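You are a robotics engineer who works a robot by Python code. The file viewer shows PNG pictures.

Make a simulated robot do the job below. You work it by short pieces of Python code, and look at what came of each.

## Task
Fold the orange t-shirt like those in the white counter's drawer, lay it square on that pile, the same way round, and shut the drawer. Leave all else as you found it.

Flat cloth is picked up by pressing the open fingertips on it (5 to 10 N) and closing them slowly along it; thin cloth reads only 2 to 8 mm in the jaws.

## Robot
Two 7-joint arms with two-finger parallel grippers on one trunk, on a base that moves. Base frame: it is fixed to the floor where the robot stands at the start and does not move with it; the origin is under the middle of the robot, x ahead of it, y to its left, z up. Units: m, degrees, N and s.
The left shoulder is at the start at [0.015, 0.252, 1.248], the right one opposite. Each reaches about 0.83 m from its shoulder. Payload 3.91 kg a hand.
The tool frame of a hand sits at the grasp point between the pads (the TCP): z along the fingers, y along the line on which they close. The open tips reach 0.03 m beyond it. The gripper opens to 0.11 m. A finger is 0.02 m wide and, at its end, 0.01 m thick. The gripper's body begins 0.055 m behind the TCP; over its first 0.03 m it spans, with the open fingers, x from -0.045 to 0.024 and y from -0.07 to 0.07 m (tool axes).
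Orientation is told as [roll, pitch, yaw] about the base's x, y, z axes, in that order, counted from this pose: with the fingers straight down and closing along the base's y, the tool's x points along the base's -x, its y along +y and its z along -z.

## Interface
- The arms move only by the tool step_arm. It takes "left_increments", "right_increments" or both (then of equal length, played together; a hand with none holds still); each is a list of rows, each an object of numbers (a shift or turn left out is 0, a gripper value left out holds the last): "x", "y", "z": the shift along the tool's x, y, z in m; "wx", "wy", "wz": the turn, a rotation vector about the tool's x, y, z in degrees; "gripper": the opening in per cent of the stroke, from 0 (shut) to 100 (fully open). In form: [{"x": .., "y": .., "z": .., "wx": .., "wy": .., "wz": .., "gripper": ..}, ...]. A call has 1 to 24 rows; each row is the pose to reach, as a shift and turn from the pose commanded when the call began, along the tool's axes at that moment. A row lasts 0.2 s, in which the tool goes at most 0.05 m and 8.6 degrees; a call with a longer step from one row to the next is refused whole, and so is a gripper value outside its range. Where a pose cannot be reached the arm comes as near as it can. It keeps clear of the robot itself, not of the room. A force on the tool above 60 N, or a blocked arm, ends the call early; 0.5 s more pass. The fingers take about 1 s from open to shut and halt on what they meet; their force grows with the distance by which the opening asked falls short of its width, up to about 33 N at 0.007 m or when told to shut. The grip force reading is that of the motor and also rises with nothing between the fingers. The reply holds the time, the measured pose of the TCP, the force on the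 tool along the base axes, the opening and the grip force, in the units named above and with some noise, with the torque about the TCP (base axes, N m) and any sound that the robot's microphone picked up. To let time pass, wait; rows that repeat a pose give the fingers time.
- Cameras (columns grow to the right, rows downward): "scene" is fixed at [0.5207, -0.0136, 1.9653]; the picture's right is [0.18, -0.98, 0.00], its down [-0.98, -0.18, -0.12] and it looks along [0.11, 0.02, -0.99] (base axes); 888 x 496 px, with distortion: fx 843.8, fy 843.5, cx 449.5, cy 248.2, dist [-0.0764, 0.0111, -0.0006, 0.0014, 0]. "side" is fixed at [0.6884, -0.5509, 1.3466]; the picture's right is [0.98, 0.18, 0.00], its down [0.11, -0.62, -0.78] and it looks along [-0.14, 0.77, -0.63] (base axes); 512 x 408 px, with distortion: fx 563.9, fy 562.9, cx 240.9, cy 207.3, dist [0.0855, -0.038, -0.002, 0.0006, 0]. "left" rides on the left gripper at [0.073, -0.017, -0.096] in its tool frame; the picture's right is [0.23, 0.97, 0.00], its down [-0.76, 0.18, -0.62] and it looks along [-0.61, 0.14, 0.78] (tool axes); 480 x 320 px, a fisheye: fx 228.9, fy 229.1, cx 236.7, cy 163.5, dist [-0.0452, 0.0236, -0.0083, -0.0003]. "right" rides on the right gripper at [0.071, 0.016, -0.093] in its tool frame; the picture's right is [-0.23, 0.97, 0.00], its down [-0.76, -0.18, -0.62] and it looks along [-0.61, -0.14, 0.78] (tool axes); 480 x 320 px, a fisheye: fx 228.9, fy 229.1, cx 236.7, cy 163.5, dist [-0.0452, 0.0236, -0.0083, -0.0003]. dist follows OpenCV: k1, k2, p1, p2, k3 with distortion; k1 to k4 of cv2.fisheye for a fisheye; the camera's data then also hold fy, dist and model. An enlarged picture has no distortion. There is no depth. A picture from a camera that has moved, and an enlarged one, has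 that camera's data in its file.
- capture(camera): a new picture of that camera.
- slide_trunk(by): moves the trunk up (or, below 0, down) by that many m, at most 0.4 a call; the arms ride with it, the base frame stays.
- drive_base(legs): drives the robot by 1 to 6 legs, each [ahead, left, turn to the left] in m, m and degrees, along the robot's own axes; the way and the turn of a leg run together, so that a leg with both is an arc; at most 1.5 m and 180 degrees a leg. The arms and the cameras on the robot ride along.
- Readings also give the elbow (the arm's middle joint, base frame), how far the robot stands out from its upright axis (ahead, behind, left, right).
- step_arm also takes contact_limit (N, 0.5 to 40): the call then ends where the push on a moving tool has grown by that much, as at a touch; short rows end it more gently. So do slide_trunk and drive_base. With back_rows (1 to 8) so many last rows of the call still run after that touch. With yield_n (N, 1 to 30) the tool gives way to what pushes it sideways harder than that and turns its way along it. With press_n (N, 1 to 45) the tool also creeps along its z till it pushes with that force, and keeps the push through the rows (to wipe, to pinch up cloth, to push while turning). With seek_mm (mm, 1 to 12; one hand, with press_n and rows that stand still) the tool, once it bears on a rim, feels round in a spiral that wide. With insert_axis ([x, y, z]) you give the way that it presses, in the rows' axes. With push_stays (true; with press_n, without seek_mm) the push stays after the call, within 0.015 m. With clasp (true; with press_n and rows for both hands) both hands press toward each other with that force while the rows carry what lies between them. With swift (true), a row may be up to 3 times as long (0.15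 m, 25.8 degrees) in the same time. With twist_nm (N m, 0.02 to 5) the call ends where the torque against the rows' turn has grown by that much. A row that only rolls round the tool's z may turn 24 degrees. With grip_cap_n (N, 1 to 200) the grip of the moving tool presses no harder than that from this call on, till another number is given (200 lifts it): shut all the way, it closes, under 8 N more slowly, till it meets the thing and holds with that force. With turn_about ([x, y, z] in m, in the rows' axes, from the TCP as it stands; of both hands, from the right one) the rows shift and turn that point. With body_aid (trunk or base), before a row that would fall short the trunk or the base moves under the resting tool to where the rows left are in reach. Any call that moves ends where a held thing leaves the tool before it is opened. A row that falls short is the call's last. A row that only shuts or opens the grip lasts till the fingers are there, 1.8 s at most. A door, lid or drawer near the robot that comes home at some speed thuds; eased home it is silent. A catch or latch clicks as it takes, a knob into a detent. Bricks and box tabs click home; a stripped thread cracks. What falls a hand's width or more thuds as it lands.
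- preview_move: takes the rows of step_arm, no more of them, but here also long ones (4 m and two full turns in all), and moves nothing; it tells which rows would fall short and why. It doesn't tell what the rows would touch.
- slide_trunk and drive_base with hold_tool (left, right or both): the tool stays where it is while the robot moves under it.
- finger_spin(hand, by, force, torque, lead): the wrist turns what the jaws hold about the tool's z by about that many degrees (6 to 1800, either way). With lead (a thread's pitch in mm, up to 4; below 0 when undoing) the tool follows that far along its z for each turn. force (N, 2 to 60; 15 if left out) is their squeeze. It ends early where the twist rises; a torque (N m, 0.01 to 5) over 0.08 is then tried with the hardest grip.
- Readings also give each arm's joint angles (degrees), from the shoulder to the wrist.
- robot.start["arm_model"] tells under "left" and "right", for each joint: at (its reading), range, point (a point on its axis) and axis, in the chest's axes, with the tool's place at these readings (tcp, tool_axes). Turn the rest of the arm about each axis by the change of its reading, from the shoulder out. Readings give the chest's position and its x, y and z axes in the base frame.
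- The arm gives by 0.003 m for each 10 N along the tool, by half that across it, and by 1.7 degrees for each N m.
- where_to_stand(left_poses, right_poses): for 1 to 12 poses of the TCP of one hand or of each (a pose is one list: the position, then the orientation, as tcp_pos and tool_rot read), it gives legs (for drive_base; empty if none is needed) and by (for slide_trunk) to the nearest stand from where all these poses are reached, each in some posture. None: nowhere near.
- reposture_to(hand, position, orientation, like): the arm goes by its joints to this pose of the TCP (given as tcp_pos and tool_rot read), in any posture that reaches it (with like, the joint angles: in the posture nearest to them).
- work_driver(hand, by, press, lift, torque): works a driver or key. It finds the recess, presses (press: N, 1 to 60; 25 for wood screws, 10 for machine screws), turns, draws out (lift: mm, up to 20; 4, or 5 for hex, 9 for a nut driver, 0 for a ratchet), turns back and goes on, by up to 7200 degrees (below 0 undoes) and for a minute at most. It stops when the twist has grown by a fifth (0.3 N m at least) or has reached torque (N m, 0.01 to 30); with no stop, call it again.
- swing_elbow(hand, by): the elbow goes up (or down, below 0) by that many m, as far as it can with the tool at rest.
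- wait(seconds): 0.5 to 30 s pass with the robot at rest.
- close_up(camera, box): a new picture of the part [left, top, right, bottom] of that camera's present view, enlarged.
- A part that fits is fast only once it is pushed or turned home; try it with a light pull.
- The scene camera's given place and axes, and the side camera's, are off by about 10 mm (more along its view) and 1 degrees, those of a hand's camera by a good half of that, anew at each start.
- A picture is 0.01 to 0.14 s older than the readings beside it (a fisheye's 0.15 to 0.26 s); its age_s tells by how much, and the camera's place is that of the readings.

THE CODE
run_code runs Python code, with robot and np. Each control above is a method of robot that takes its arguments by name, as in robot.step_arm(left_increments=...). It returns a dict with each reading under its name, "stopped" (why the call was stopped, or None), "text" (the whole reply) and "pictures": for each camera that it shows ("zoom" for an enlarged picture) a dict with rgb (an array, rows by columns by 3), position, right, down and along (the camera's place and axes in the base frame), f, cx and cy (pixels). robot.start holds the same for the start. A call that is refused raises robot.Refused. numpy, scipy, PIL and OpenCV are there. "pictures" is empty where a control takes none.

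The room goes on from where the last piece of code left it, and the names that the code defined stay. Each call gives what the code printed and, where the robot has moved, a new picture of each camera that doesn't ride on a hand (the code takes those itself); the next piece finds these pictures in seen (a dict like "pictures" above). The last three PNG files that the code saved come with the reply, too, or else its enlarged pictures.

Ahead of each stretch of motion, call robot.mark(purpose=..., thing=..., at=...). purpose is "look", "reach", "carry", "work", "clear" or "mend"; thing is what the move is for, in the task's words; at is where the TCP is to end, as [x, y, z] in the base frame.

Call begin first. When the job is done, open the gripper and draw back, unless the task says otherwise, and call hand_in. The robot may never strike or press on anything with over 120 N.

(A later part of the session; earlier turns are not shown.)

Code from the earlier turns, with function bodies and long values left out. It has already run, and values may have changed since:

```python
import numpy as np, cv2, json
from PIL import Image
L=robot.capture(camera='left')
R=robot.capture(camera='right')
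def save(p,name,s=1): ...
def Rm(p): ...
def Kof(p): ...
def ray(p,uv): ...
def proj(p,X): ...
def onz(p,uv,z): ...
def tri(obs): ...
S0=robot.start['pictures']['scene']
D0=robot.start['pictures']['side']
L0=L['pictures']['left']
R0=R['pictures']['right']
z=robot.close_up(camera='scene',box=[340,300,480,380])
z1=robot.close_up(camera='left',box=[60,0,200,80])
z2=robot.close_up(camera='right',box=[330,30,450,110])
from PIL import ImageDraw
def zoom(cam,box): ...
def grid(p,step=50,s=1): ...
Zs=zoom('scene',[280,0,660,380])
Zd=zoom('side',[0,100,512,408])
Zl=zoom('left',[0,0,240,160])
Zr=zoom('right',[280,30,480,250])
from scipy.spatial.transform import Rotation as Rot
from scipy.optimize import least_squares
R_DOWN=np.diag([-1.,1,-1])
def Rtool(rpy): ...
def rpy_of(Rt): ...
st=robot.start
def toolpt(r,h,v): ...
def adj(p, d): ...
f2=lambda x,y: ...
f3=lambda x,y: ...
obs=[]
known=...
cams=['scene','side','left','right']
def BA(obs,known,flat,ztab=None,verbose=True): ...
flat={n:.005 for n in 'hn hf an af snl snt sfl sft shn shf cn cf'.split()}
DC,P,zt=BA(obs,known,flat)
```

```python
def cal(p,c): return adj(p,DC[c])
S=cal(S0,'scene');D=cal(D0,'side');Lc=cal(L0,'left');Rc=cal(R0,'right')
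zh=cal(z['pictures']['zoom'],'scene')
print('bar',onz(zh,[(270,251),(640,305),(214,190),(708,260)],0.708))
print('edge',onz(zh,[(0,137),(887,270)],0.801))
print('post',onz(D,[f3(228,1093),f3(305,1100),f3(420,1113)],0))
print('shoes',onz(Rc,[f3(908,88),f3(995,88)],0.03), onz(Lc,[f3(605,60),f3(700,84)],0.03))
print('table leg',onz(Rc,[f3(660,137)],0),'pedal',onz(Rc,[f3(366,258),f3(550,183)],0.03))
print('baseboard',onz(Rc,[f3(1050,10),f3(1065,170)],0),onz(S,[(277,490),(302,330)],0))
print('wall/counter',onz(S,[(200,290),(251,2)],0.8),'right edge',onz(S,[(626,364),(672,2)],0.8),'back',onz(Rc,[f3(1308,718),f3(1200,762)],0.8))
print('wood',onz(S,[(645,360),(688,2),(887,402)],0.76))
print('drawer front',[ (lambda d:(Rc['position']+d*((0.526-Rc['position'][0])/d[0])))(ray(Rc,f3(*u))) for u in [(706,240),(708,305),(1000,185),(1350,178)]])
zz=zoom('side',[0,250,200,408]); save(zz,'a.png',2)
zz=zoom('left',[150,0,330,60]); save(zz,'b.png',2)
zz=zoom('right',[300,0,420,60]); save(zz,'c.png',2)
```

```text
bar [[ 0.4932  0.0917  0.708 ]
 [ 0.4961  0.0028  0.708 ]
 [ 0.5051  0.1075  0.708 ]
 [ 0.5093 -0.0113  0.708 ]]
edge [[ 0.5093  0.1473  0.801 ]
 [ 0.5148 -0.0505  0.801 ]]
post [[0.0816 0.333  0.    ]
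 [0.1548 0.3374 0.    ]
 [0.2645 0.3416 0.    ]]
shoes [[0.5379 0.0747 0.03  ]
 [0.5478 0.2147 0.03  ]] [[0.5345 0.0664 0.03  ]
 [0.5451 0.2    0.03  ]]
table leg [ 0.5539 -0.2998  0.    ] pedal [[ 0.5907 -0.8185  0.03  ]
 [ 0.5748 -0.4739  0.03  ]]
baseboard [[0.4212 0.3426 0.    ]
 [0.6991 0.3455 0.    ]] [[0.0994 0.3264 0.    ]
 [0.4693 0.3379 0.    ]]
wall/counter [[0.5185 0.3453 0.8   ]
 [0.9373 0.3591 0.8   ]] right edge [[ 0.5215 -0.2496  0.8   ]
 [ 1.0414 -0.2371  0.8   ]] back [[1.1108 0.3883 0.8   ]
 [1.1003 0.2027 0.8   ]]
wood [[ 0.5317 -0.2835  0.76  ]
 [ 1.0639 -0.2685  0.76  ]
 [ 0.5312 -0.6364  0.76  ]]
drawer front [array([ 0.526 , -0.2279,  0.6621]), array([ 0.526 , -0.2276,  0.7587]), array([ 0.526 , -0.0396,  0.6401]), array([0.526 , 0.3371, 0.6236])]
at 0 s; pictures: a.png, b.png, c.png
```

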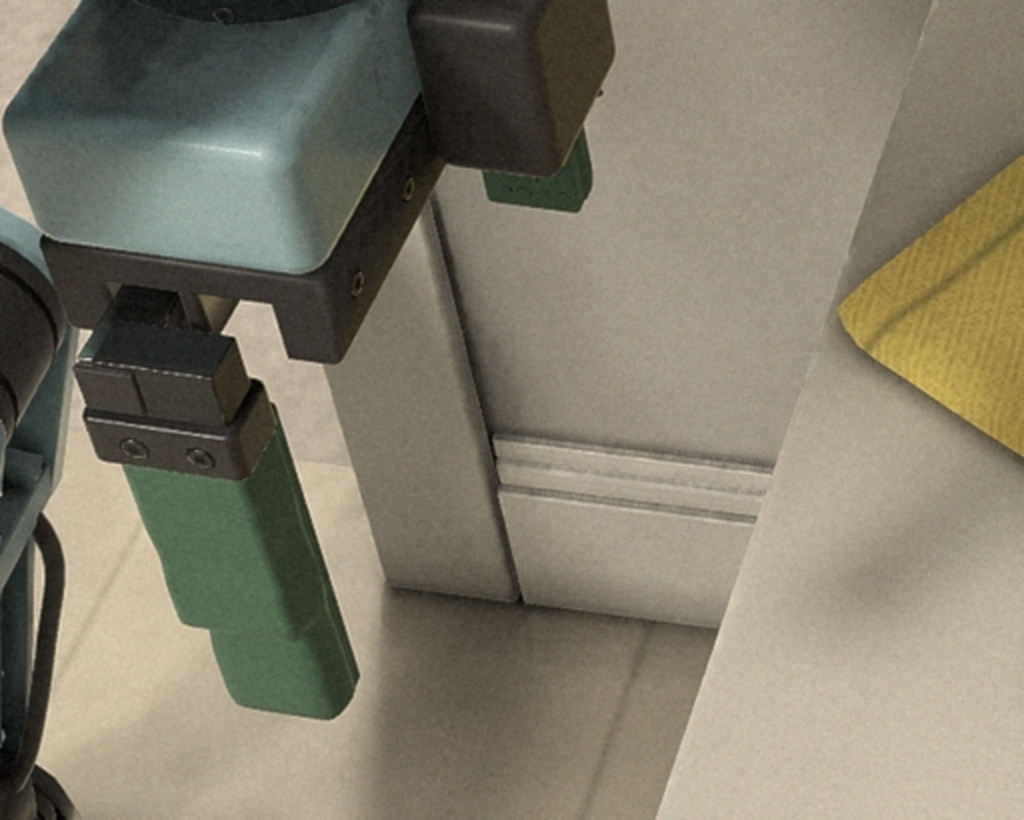

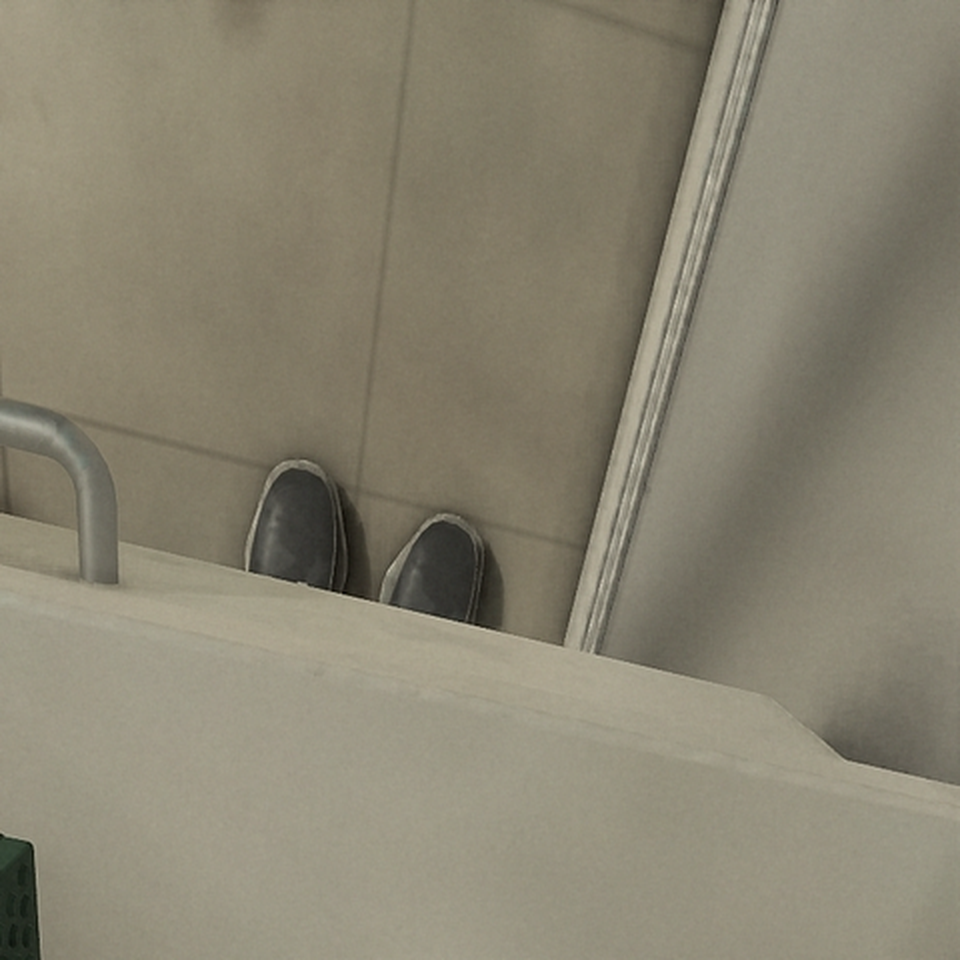

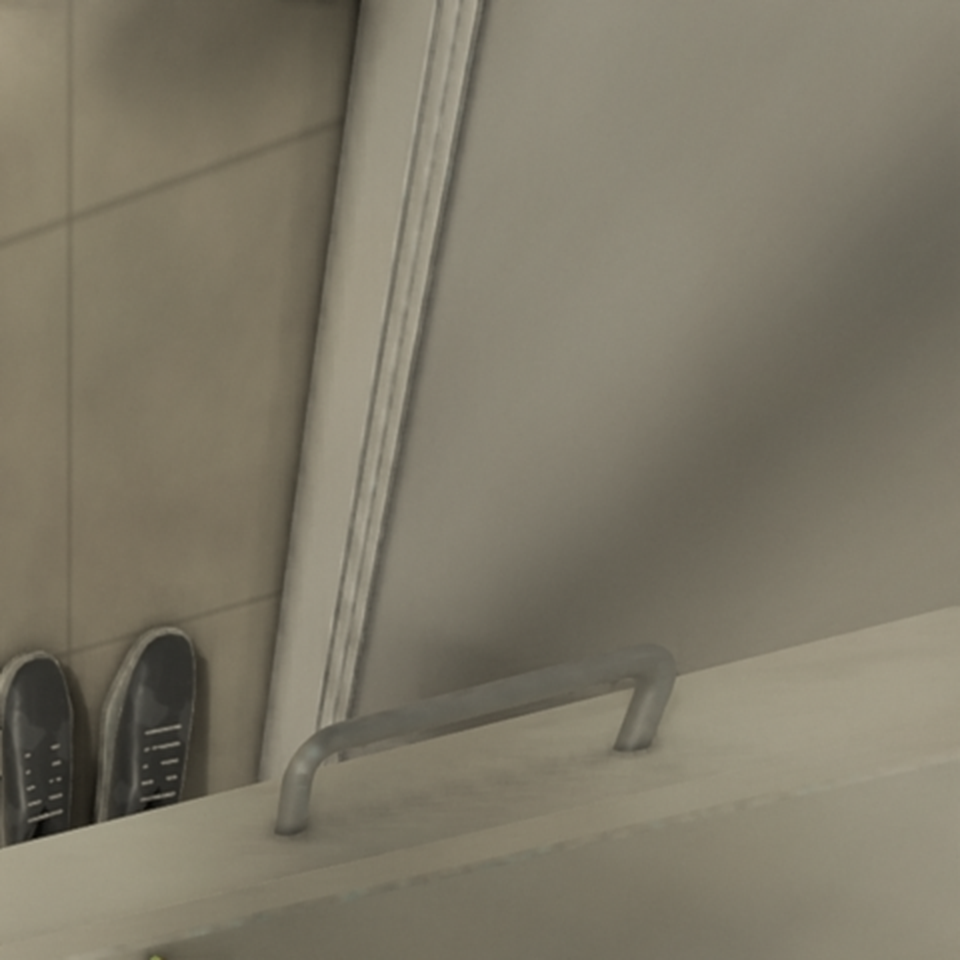

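```python
from scipy.spatial.transform import Slerp
last=robot.start
def pose(h,r=None):
    r=r or last
    return np.array(r[h+'_tcp_pos'],float),Rtool(r[h+'_tool_rot'])
def frame(zdir,ydir):
    z_=np.array(zdir,float);z_/=np.linalg.norm(z_);y_=np.array(ydir,float);y_-=z_*(y_@z_);y_/=np.linalg.norm(y_)
    return np.c_[np.cross(y_,z_),y_,z_]
def row(p0,R0_,p,R_,g=None):
    d=R0_.T@(np.array(p)-p0); w=Rot.from_matrix(R0_.T@R_).as_rotvec(degrees=True)
    o=dict(x=d[0],y=d[1],z=d[2],wx=w[0],wy=w[1],wz=w[2]); o={k:round(float(v),5) for k,v in o.items()}
    if g is not None:o['gripper']=float(np.clip(g,0,100))
    return o
def P6(p,R_): return [float(v) for v in np.r_[p,rpy_of(R_)]]
yawC=np.radians(1.4); ex=np.array([np.cos(yawC),np.sin(yawC),0]); ey=np.array([-np.sin(yawC),np.cos(yawC),0]); ez=np.array([0,0,1.])
bar=np.array([0.4945,0.047,0.708])
for th in (30,40,50):
  for sgn in (1,-1):
    t=np.radians(th); zt_=ex*np.cos(t)-ez*np.sin(t); Rg=frame(zt_,sgn*(ex*np.sin(t)+ez*np.cos(t)))
    pg=bar-0.016*zt_
    p0,R0_=pose('right')
    rows=[row(p0,R0_,pg-0.08*zt_,Rg),row(p0,R0_,pg,Rg)]+[row(p0,R0_,pg-ex*d,Rg) for d in (.1,.15,.2,.25,.3)]
    r=robot.preview_move(right_increments=rows)
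    print(th,sgn,rpy_of(Rg),r['text'])
    print('   ',robot.where_to_stand(right_poses=[P6(pg,Rg),P6(pg-.15*ex,Rg),P6(pg-.32*ex,Rg)])['text'])
print(r.keys())
```

```text
30 1 [ 60.    0.  -88.6] right hand would fall short: row 2, 3, 4, 5, 6, 7 (row 2: the arm would meet the robot's body; short by 0.054 m and 0.0 degrees; no clear posture reaches the last pose from here; it does with the base 0.0 m ahead and 0.2 to the left; with body_aid the robot looks for a place from which the rows are in reach)
    legs: [[-0.15, 0.075, 0.0]]
by: -0.2
30 -1 [-60.    0.   91.4] right hand would fall short: row 7 (row 7: the arm would meet the robot's body; short by 0.027 m and 0.0 degrees; no clear posture reaches the last pose from here; it does with the base -0.071 m ahead and 0.071 to the left; it does with the tool turned by [-1.0, 30.0, 0.0] degrees about the base axes; with body_aid the robot looks for a place from which the rows are in reach)
    legs: [[-0.075, 0.0, 0.0], [0.0, 0.0, 15.0]]
by: -0.1
40 1 [ 50.    0.  -88.6] right hand would fall short: row 5, 6, 7 (row 5: the arm would meet the robot's body; short by 0.03 m and 0.0 degrees; no clear posture reaches the last pose from here; it does with the base -0.1 m ahead and 0.0 to the left and the trunk moved by -0.15; with body_aid the robot looks for a place from which the rows are in reach)
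    legs: [[-0.15, 0.075, 0.0]]
by: -0.2
40 -1 [-50.    0.   91.4] right hand would fall short: row 7 (row 7: the arm would meet the robot's body; short by 0.011 m and 0.0 degrees; no clear posture reaches the last pose from here; it does with the base -0.071 m ahead and 0.071 to the left; it does with the tool turned by [-7.0, 10.0, -8.0] degrees about the base axes; with body_aid the robot looks for a place from which the rows are in reach)
    legs: [[-0.075, 0.0, 0.0], [0.0, 0.0, 15.0]]
by: -0.1
50 1 [ 40.   -0.  -88.6] right hand would fall short: row 6, 7 (row 6: the arm would meet the robot's body; short by 0.019 m and 0.0 degrees; no clear posture reaches the last pose from here; it does with the base -0.1 m ahead and 0.0 to the left; it does with the tool turned by [-1.0, 30.0, 0.0] degrees about the base axes; with body_aid the robot looks for a place from which the rows are in reach)
    legs: [[-0.15, 0.075, 0.0]]
by: -0.2
50 -1 [-40.    0.   91.4] every row is in reach
    legs: [[-0.075, 0.0, 0.0], [0.0, 0.0, 15.0]]
by: -0.1
dict_keys(['stopped', 'text', 'every row is in reach', 'pictures'])
at 0 s; pictures: scene, side
```

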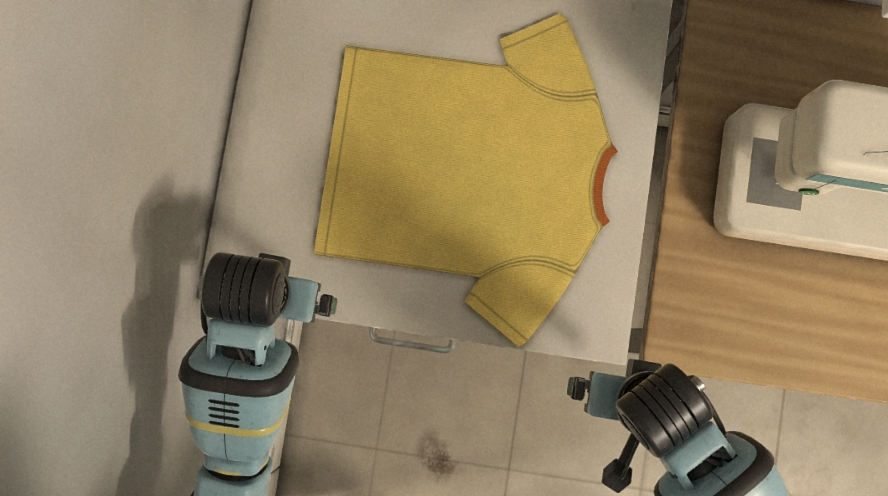

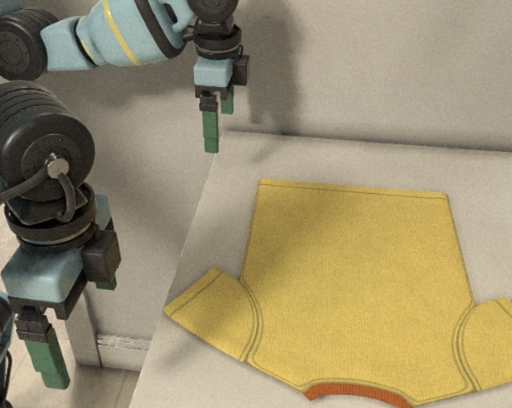

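```python
from scipy.interpolate import PchipInterpolator
from scipy.spatial.transform import RotationSpline
def brief(r):
    s=f"t={r.get('clock')} stopped={r.get('stopped')}"
    for h in ('left','right'):
        s+=f"\n {h}: p={r[h+'_tcp_pos']} rot={r[h+'_tool_rot']} F={r[h+'_contact_force']} w={r[h+'_grip_width']} gf={r[h+'_finger_force']} q={r[h+'_joint angles']} el={r[h+'_elbow']}"
    s+=f"\n base={r['robot x, y, heading']} out={r['stands out']} chest={r['chest position']} trunk={r['trunk travel left (down, up)']}"
    known_keys=set(robot.start.keys())
    ex_=[l for l in r['text'].split('\n') if l.split(':')[0] not in known_keys]
    if ex_: s+='\n '+' | '.join(ex_)
    print(s)
GR={'left':100.,'right':100.}
def plan(ways,v=0.04,w=7.5,ease=True,nmin=2):
    # ways: {hand:[(p,R,g),...]} with equal counts; smooth path through the points
    pts={h:[(*pose(h),GR[h])]+[(np.array(a,float),b,c) for a,b,c in ws] for h,ws in ways.items()}
    for h in pts:
        for i in range(1,len(pts[h])):
            a,b,c=pts[h][i]; pts[h][i]=(a,pts[h][i-1][1] if b is None else b,pts[h][i-1][2] if c is None else c)
    n=len(next(iter(pts.values()))); T=[0]
    for i in range(1,n):
        T.append(T[-1]+max(1e-3,max(max(np.linalg.norm(q[i][0]-q[i-1][0])/v,np.degrees(Rot.from_matrix(q[i-1][1].T@q[i][1]).magnitude())/w) for q in pts.values())))
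    T=np.array(T); tt=np.linspace(0,T[-1],600); dense={}
    for h,q in pts.items():
        pp=PchipInterpolator(T,np.array([a[0] for a in q]))(tt) if n>2 else np.array([q[0][0]+(q[1][0]-q[0][0])*t/T[-1] for t in tt])
        dense[h]=(pp,Slerp(T,Rot.from_matrix([a[1] for a in q]))(tt),np.interp(tt,T,[a[2] for a in q]))
    ds=np.max([np.maximum(np.linalg.norm(np.diff(d[0],axis=0),axis=1)/v,np.degrees((d[1][:-1].inv()*d[1][1:]).magnitude())/w) for d in dense.values()],axis=0)+1e-9
    s=np.r_[0,np.cumsum(ds)]; N=max(nmin,int(np.ceil(s[-1]+(1.0 if ease else 0))))
    k=np.ones(N)
    if ease and N>2: k[0]=k[-1]=0.5
    u=np.cumsum(k)/k.sum()*s[-1]; idx=np.clip(np.searchsorted(s,u-1e-9),0,599); idx[-1]=599
    return {h:[(d[0][i],d[1][int(i)].as_matrix(),d[2][i]) for i in idx] for h,d in dense.items()}
def rows_of(h,seq):
    p0,R0_=pose(h); return [row(p0,R0_,p,R_,g) for p,R_,g in seq]
def preview(pl):
    N=len(next(iter(pl.values()))); idx=np.unique(np.linspace(0,N-1,min(N,24)).round().astype(int))
    r=robot.preview_move(**{h+'_increments':rows_of(h,[s[i] for i in idx]) for h,s in pl.items()}); print('preview',N,'rows:',r['text']); return r['every row is in reach']
def run(pl,quiet=False,**kw):
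    global last
    N=len(next(iter(pl.values()))); nc=int(np.ceil(N/24)); b=np.linspace(0,N,nc+1).round().astype(int)
    for i in range(nc):
        last=robot.step_arm(**{h+'_increments':rows_of(h,s[b[i]:b[i+1]]) for h,s in pl.items()},**kw)
        for h,s in pl.items():
            if s[b[i+1]-1][2] is not None: GR[h]=s[b[i+1]-1][2]
        if last['stopped']: break
    if not quiet: brief(last)
    return last
def cap(c): return cal(robot.capture(camera=c)['pictures'][c],c)
def zm(c,box): return cal(zoom(c,box),c)
def mk(purpose,thing,at): robot.mark(purpose=purpose,thing=thing,at=[round(float(a),3) for a in at])
t=np.radians(46); zg=ex*np.cos(t)-ez*np.sin(t); ng=ex*np.sin(t)+ez*np.cos(t); Rg=frame(zg,-ng)
pg=bar-0.016*zg-0.002*ng
pre=pg-0.045*zg
p0,R0_=pose('right'); Rmid=Slerp([0,1],Rot.from_matrix([R0_,Rg]))(0.6).as_matrix()
pl=plan({'right':[((0.435,-0.06,0.85),Rmid,50),(pre,Rg,28)]})
if preview(pl):
    mk('reach','drawer handle',pre); run(pl)
    Rh=cap('right'); im=grid(Rh,s=3); d=ImageDraw.Draw(im)
    for X in [bar+ey*a for a in np.linspace(-.045,.045,7)]+[P['hbL'],P['hbR']]:
        u=(proj(Rh,X)+.5)*3; d.ellipse([u[0]-3,u[1]-3,u[0]+3,u[1]+3],fill=(255,0,0))
    im.save('a.png')
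```

```text
preview 15 rows: every row is in reach
at 0 s; pictures: scene, side
```

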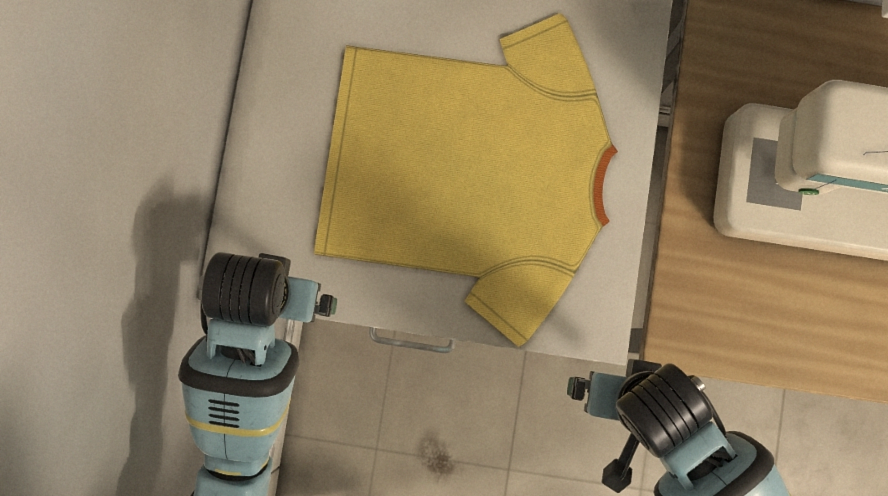

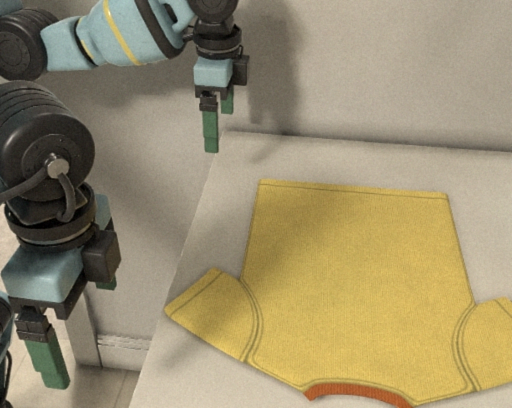

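```python
def preview(pl):
    N=len(next(iter(pl.values()))); idx=np.unique(np.linspace(0,N-1,min(N,24)).round().astype(int))
    r=robot.preview_move(**{h+'_increments':rows_of(h,[s[i] for i in idx]) for h,s in pl.items()}); print('preview',N,'rows:',r['text']); return 'fall short' not in r['text']
mk('reach','drawer handle',pre); run(pl)
Rh=cap('right'); im=grid(Rh,s=3); d=ImageDraw.Draw(im)
for X in [bar+ey*a for a in np.linspace(-.045,.045,7)]+[P['hbL'],P['hbR']]:
    u=(proj(Rh,X)+.5)*3; d.ellipse([u[0]-3,u[1]-3,u[0]+3,u[1]+3],fill=(255,0,0))
im.save('a.png')
```

```text
t=3.6 stopped=None
 left: p=[0.5296, 0.2081, 0.9163] rot=[-0.2, -0.3, 0.0] F=[0.1, -0.4, 0.1] w=0.1102 gf=0.0 q=[47.6, -8.4, 3.4, 78.1, -9.4, -114.6, -1.6] el=[0.2381, 0.2052, 1.004]
 right: p=[0.451, 0.046, 0.7507] rot=[-44.0, 0.0, 91.4] F=[-0.3, 0.0, -0.1] w=0.0299 gf=0.1 q=[61.9, 0.2, -107.3, 70.9, 7.3, -67.7, 13.8] el=[0.2699, -0.224, 1.0339]
 base=[0.0006, 0.0036, -0.0] out=[0.57, 0.28, 0.31, 0.31] chest=[-0.0048, -0.0001, 1.2519] trunk=[-0.501, 0.014]
 right joints allow a turn about the tool's z of: [180.0, -210.0]
at 4 s; pictures: scene, side, a.png
```

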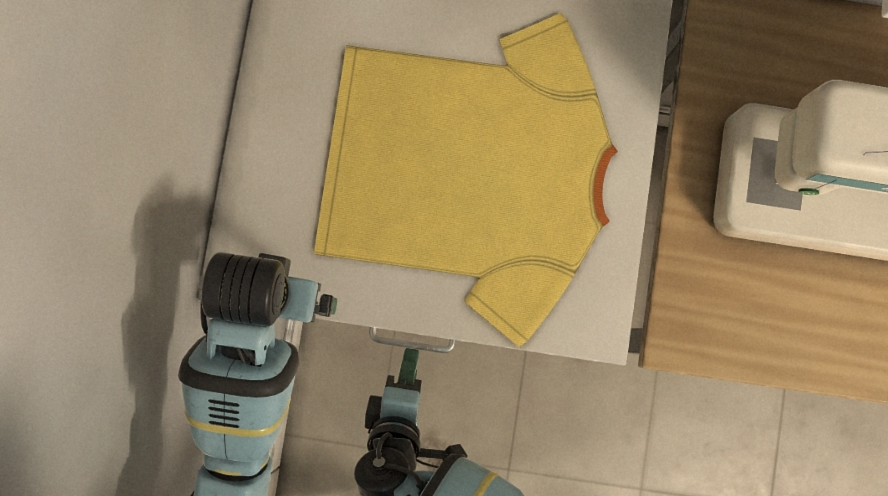

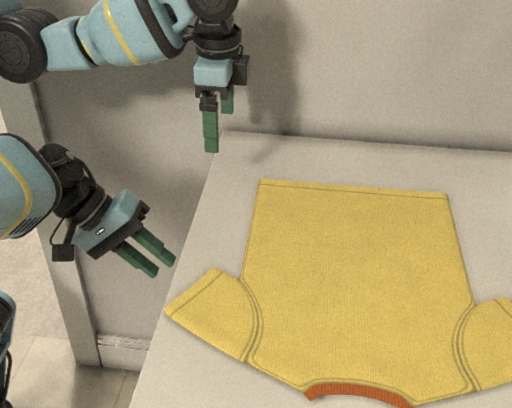

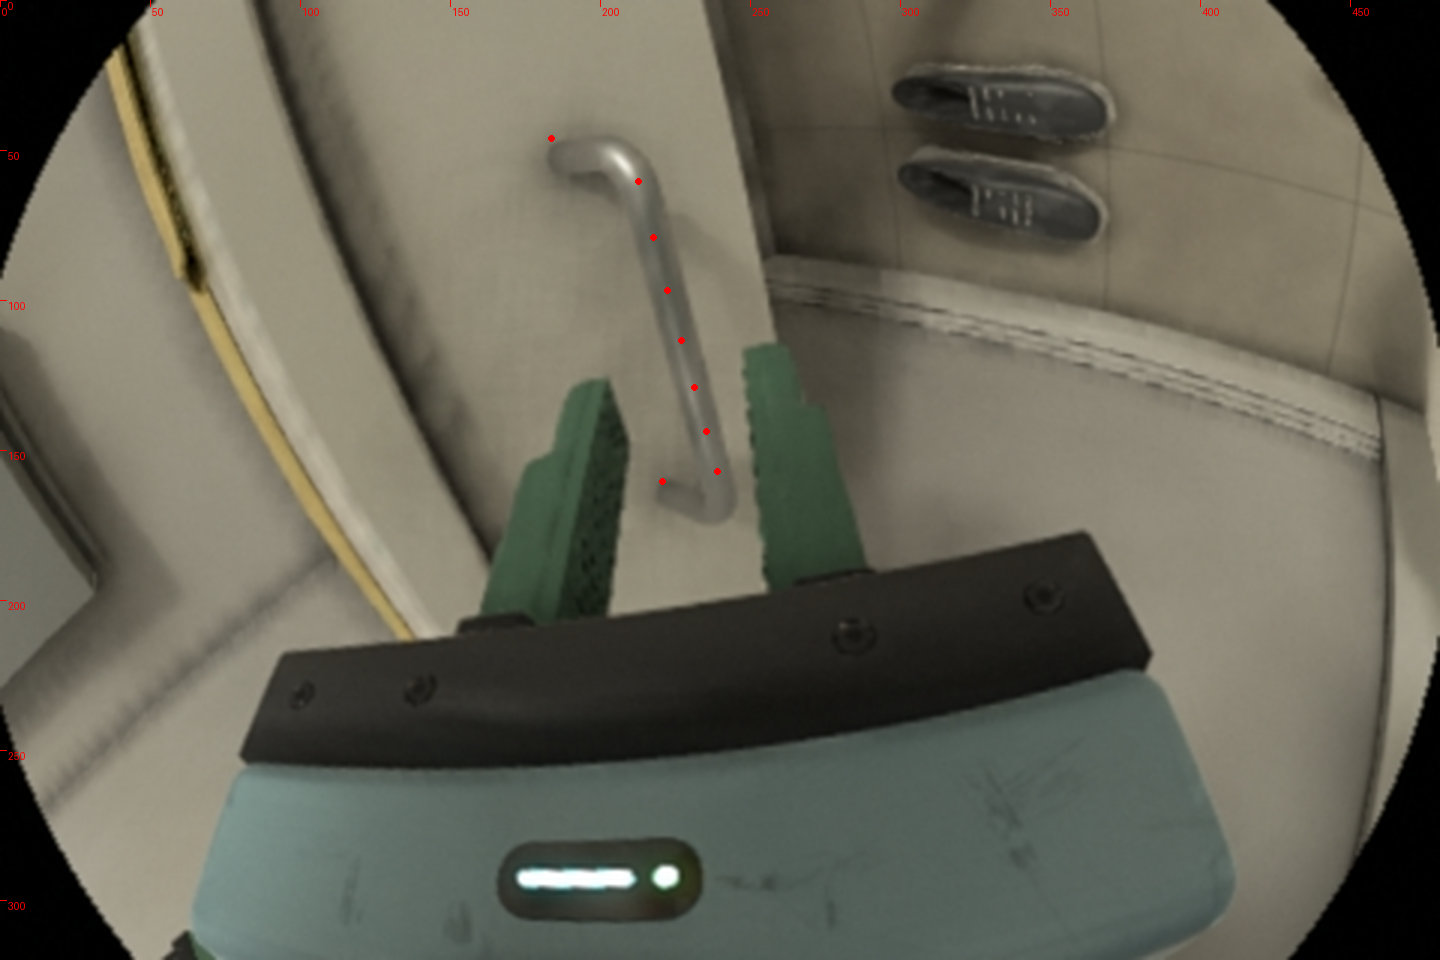

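```python
mk('reach','drawer handle',pg)
run(plan({'right':[(pg,Rg,28)]},v=0.012),contact_limit=8)
if not last['stopped']:
    pc=pg+0.002*ng
    run({'right':[(pc,Rg,15),(pc,Rg,0),(pc,Rg,0),(pc,Rg,0)]})
    print(last['right_grip_width'])
    if 0.004<last['right_grip_width']<0.016:
        pG,_=pose('right'); tgt=pG-0.26*ex
        pl=plan({'right':[(tgt,Rg,0)]},v=0.02)
        if preview(pl):
            mk('work','drawer',tgt); run(pl,yield_n=8)
```

```text
t=5.8 stopped=None
 left: p=[0.5296, 0.2081, 0.9161] rot=[-0.2, -0.3, 0.0] F=[0.1, -0.4, 0.1] w=0.1102 gf=0.1 q=[47.6, -8.4, 3.4, 78.1, -9.4, -114.6, -1.6] el=[0.2381, 0.2052, 1.004]
 right: p=[0.4811, 0.0472, 0.7186] rot=[-43.9, 0.0, 91.4] F=[-0.2, 0.2, -0.5] w=0.0299 gf=0.0 q=[59.5, -4.6, -106.9, 55.3, 7.1, -57.5, 12.2] el=[0.2581, -0.1972, 1.026]
 base=[0.0006, 0.0036, -0.0] out=[0.57, 0.28, 0.31, 0.31] chest=[-0.0048, 0.0001, 1.2519] trunk=[-0.501, 0.014]
 right joints allow a turn about the tool's z of: [170.0, -210.0]
t=6.9 stopped=None
 left: p=[0.5297, 0.2081, 0.9162] rot=[-0.2, -0.3, 0.0] F=[0.1, -0.1, 0.1] w=0.1102 gf=0.1 q=[47.6, -8.4, 3.4, 78.1, -9.4, -114.6, -1.6] el=[0.2381, 0.2052, 1.004]
 right: p=[0.4837, 0.046, 0.7192] rot=[-43.9, 0.1, 91.5] F=[-1.1, 0.2, -0.1] w=0.0097 gf=32.5 q=[59.6, -4.5, -106.8, 55.1, 7.3, -57.2, 11.9] el=[0.2589, -0.197, 1.0258]
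 base=[0.0006, 0.0036, -0.0] out=[0.57, 0.28, 0.31, 0.31] chest=[-0.0047, 0.0001, 1.2518] trunk=[-0.501, 0.014]
 left_mean force: [0.19, -0.22, 0.13] | right_mean force: [-0.84, 0.28, -0.14] | right joints allow a turn about the tool's z of: [170.0, -210.0]
0.0097
preview 15 rows: every row is in reach
t=10.4 stopped=None
 left: p=[0.5298, 0.2079, 0.916] rot=[-0.2, -0.3, 0.0] F=[-0.1, -0.1, 0.1] w=0.1102 gf=0.0 q=[47.6, -8.4, 3.4, 78.1, -9.4, -114.6, -1.6] el=[0.2381, 0.2052, 1.004]
 right: p=[0.2248, 0.0402, 0.7181] rot=[-44.1, -0.1, 91.5] F=[1.9, 1.1, -0.6] w=0.0097 gf=33.2 q=[42.1, 2.8, -114.6, 90.3, -12.9, -91.9, 23.5] el=[0.1788, -0.2411, 0.9581]
 base=[0.0006, 0.0035, -0.0] out=[0.57, 0.28, 0.31, 0.32] chest=[-0.0046, -0.0001, 1.2519] trunk=[-0.501, 0.014]
 right joints allow a turn about the tool's z of: [90.0, -120.0]
at 10 s; pictures: scene, side
```

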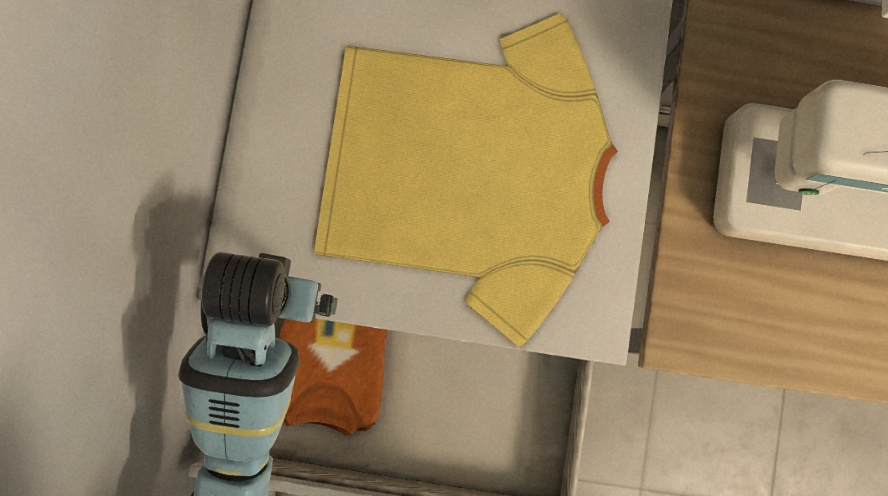

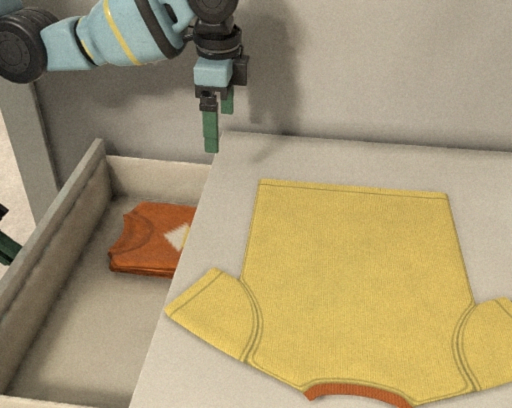

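```python
Z1=zm('scene',[250,300,430,450]); grid(Z1,s=1.5).save('a.png')
Z2=zm('side',[95,185,215,290]); grid(Z2,s=2.5).save('b.png')
L1=cap('left'); grid(L1,s=3).save('c.png')
S1=cap('scene');D1=cap('side');R1=cap('right')
```

```text
at 10 s; pictures: a.png, b.png, c.png
```

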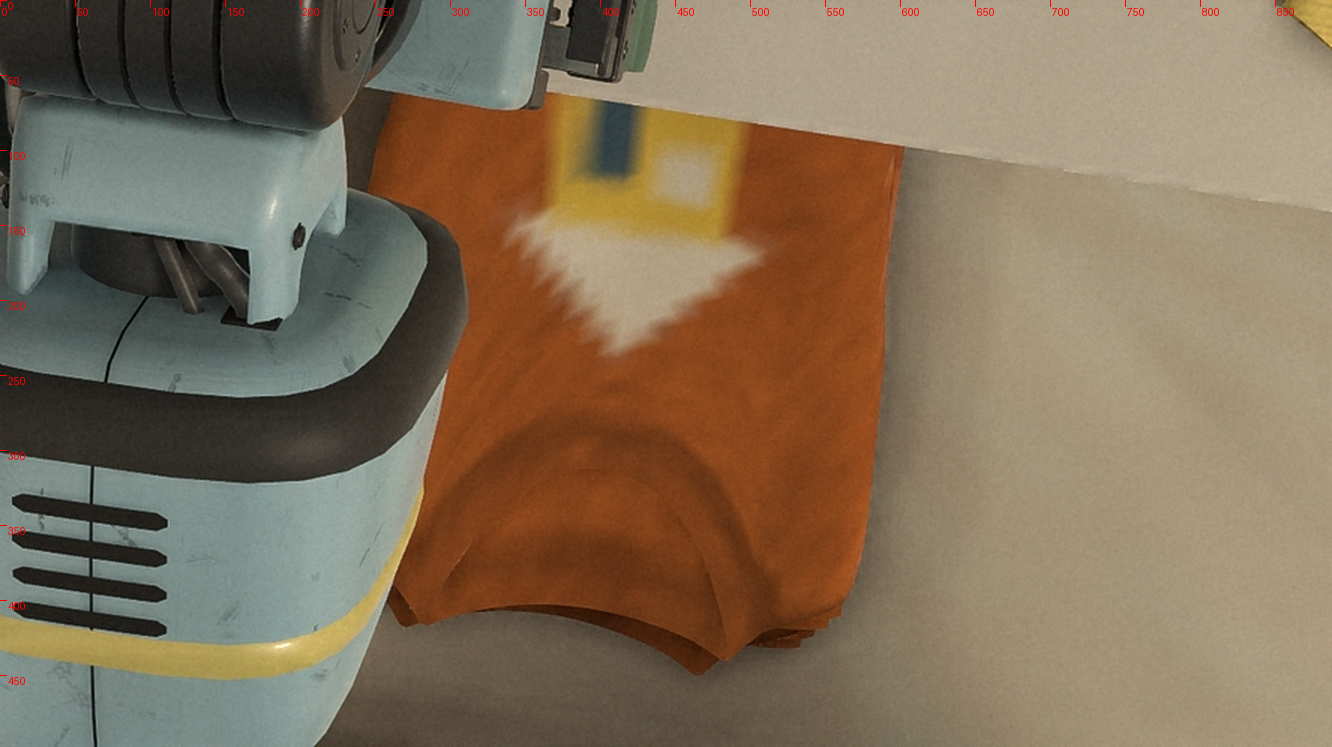

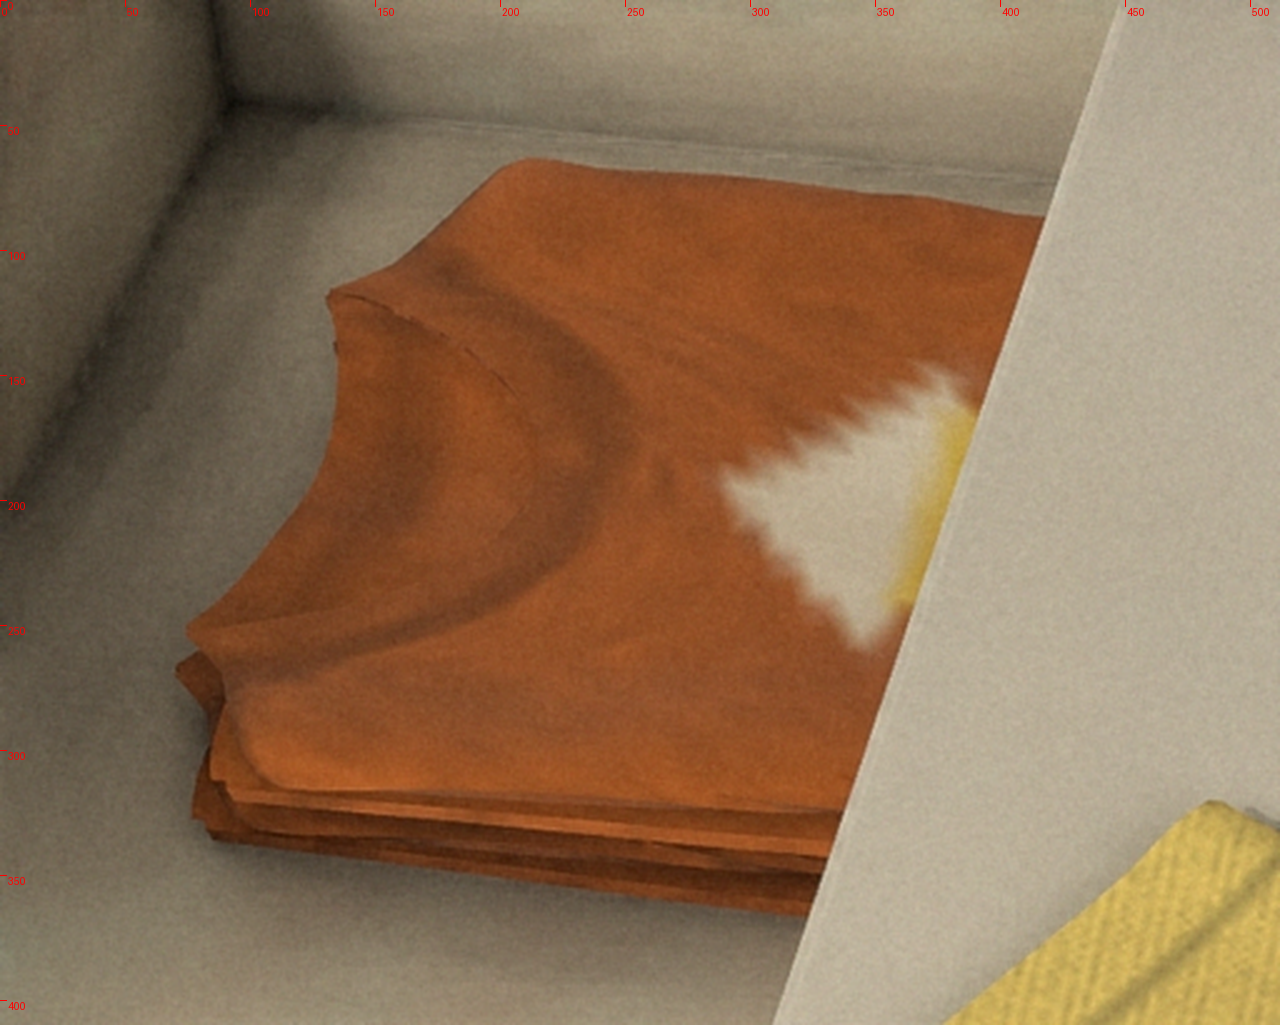

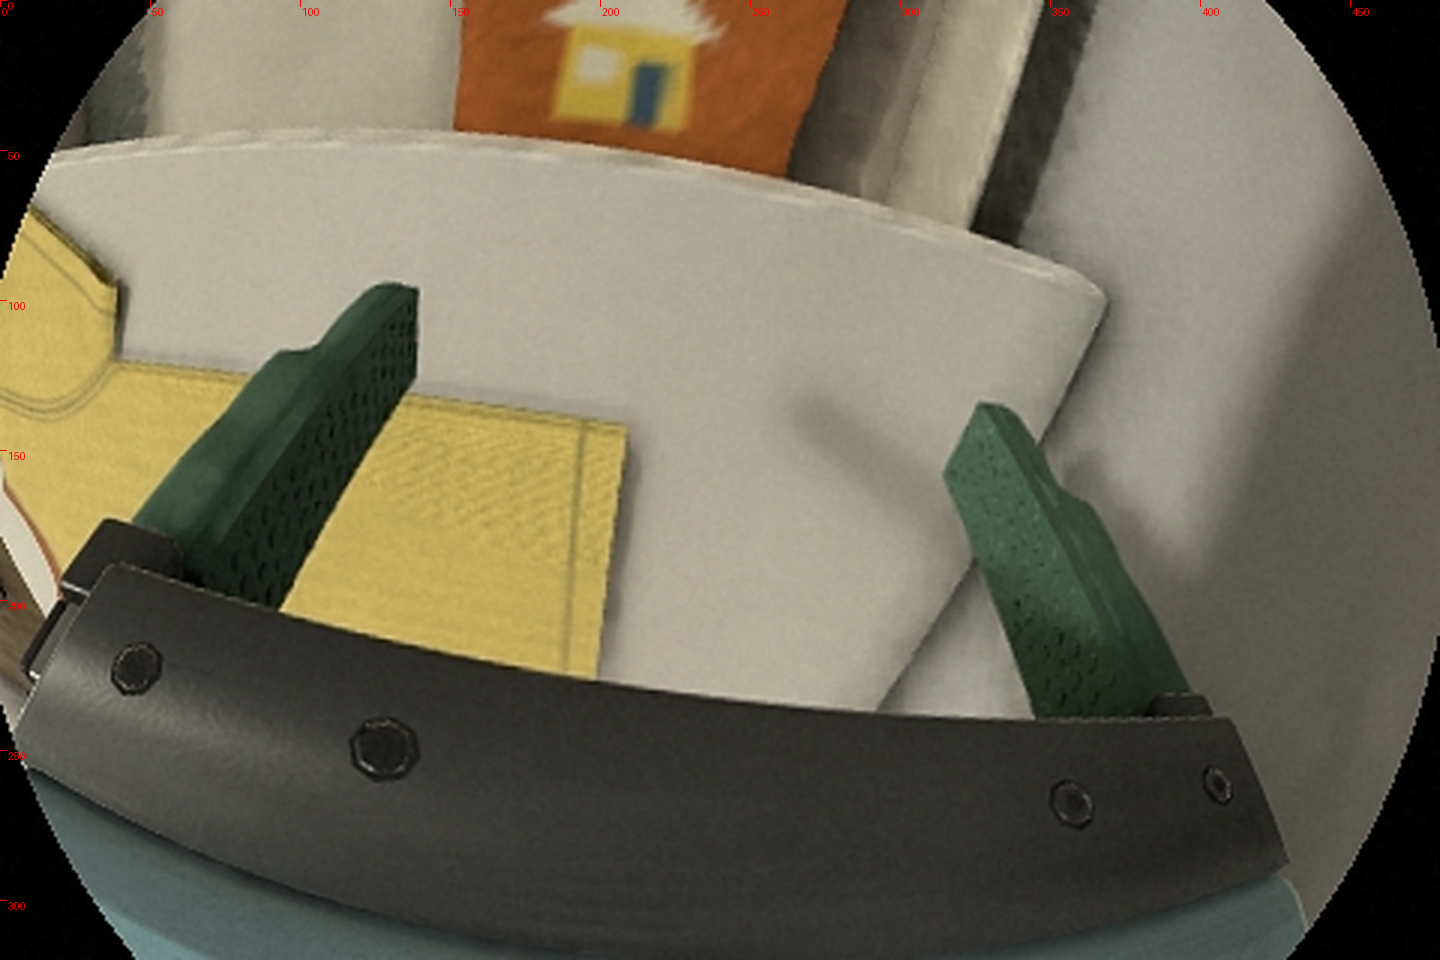

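```python
fs=lambda s:(lambda x,y:((x+.5)/s-.5,(y+.5)/s-.5))
a=fs(1.5);b=fs(2.5)
print('roof tip',tri([(Z1,a(613,357)),(Z2,b(722,487))]))
print('roof R',tri([(Z1,a(765,258)),(Z2,b(862,652)),(L1,f3(542,15))]))
print('collar R',tri([(Z1,a(724,660)),(Z2,b(187,630))]))
print('collar L',tri([(Z1,a(425,624)),(Z2,b(327,295))]))
print('collar R low',tri([(Z1,a(699,674)),(Z2,b(175,668))]))
zp=0.675
print('R edge',onz(Z1,[a(903,147),a(885,360),a(862,560),a(845,600)],zp))
print('L edge',onz(Z1,[a(392,95),a(368,190)],zp), onz(Z2,[b(525,158),b(750,178),b(1043,217)],zp))
print('left cam visible end',onz(L1,[f3(455,128),f3(788,176),f3(620,140),f3(553,119),f3(688,131)],zp))
print('drawer floor corner',onz(Z2,[b(228,103),b(1055,182)],0.645))
p0,R0_=pose('right')
for dd in (.03,.05,.07):
    preview(plan({'right':[(p0-dd*ex,None,0)]},v=0.02))
```

```text
roof tip (array([0.4337, 0.164 , 0.6866]), array([0.0017, 0.0017]))
roof R (array([0.4711, 0.1232, 0.69  ]), array([0.0014, 0.0014, 0.0003]))
collar R (array([0.35  , 0.1143, 0.6828]), array([0.0014, 0.0014]))
collar L (array([0.345 , 0.205 , 0.6854]), array([0.0014, 0.0014]))
collar R low (array([0.342 , 0.1229, 0.6642]), array([0.0014, 0.0014]))
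R edge [[0.5098 0.0892 0.675 ]
 [0.445  0.0828 0.675 ]
 [0.3845 0.0787 0.675 ]
 [0.3717 0.0816 0.675 ]]
L edge [[0.498  0.2474 0.675 ]
 [0.4681 0.249  0.675 ]] [[0.3655 0.2653 0.675 ]
 [0.4111 0.2672 0.675 ]
 [0.4709 0.2657 0.675 ]]
left cam visible end [[0.5314 0.0855 0.675 ]
 [0.5275 0.2468 0.675 ]
 [0.5272 0.1665 0.675 ]
 [0.5217 0.1335 0.675 ]
 [0.5167 0.1964 0.675 ]]
drawer floor corner [[0.2844 0.3083 0.645 ]
 [0.461  0.3137 0.645 ]]
preview 3 rows: every row is in reach
preview 4 rows: right hand would fall short: row 4 (row 4: the arm would meet the robot's body; short by 0.008 m and 0.0 degrees; no clear posture reaches the last pose from here; it does with the base -0.071 m ahead and 0.071 to the left; it does with the tool turned by [0.0, 15.0, 0.0] degrees about the base axes; with body_aid the robot looks for a place from which the rows are in reach)
preview 5 rows: right hand would fall short: row 3, 4, 5 (row 3: the arm would meet the robot's body; short by 0.012 m and 0.0 degrees; no clear posture reaches the last pose from here; it does with the base -0.071 m ahead and 0.071 to the left; it does with the tool turned by [-16.0, 21.0, -15.0] degrees about the base axes; with body_aid the robot looks for a place from which the rows are in reach)
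at 10 s; pictures: scene, side
```

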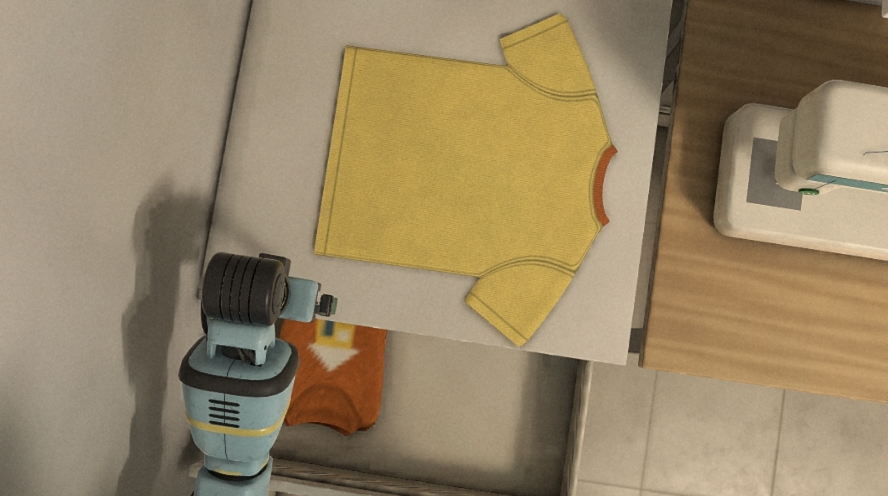

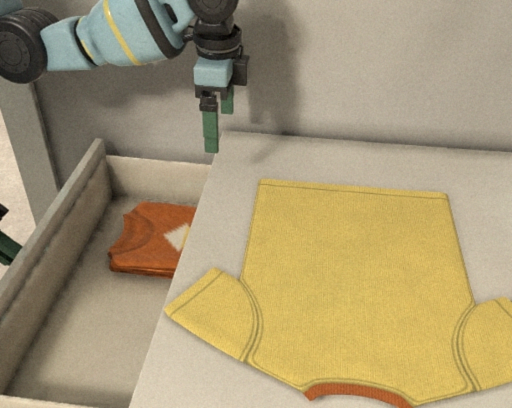

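```python
p0,R0_=pose('right'); tgt=p0-0.036*ex
pl=plan({'right':[(tgt,None,0)]},v=0.015)
if preview(pl):
    mk('work','drawer',tgt); run(pl,yield_n=8)
L2=cap('left'); grid(L2,s=3).save('a.png')
Z3=zm('left',[140,0,290,70]); grid(Z3,s=2.5).save('b.png')
Z4=zm('scene',[250,310,430,470]); grid(Z4,s=1.5).save('c.png')
```

```text
preview 4 rows: every row is in reach
t=12.0 stopped=None
 left: p=[0.5296, 0.2081, 0.9157] rot=[-0.2, -0.3, 0.0] F=[-0.4, -0.1, 0.2] w=0.1102 gf=0.1 q=[47.5, -8.4, 3.4, 78.0, -9.4, -114.5, -1.6] el=[0.2373, 0.205, 1.0039]
 right: p=[0.1884, 0.0395, 0.7181] rot=[-44.0, -0.1, 91.5] F=[2.4, 2.1, 0.6] w=0.0097 gf=32.9 q=[43.2, -0.1, -121.9, 91.6, -10.1, -96.7, 30.0] el=[0.1818, -0.2258, 0.9599]
 base=[0.0006, 0.0036, -0.0] out=[0.57, 0.28, 0.31, 0.32] chest=[-0.0048, 0.0001, 1.252] trunk=[-0.501, 0.014]
 right joints allow a turn about the tool's z of: [0.0, -90.0]
at 12 s; pictures: scene, side, a.png, b.png, c.png
```

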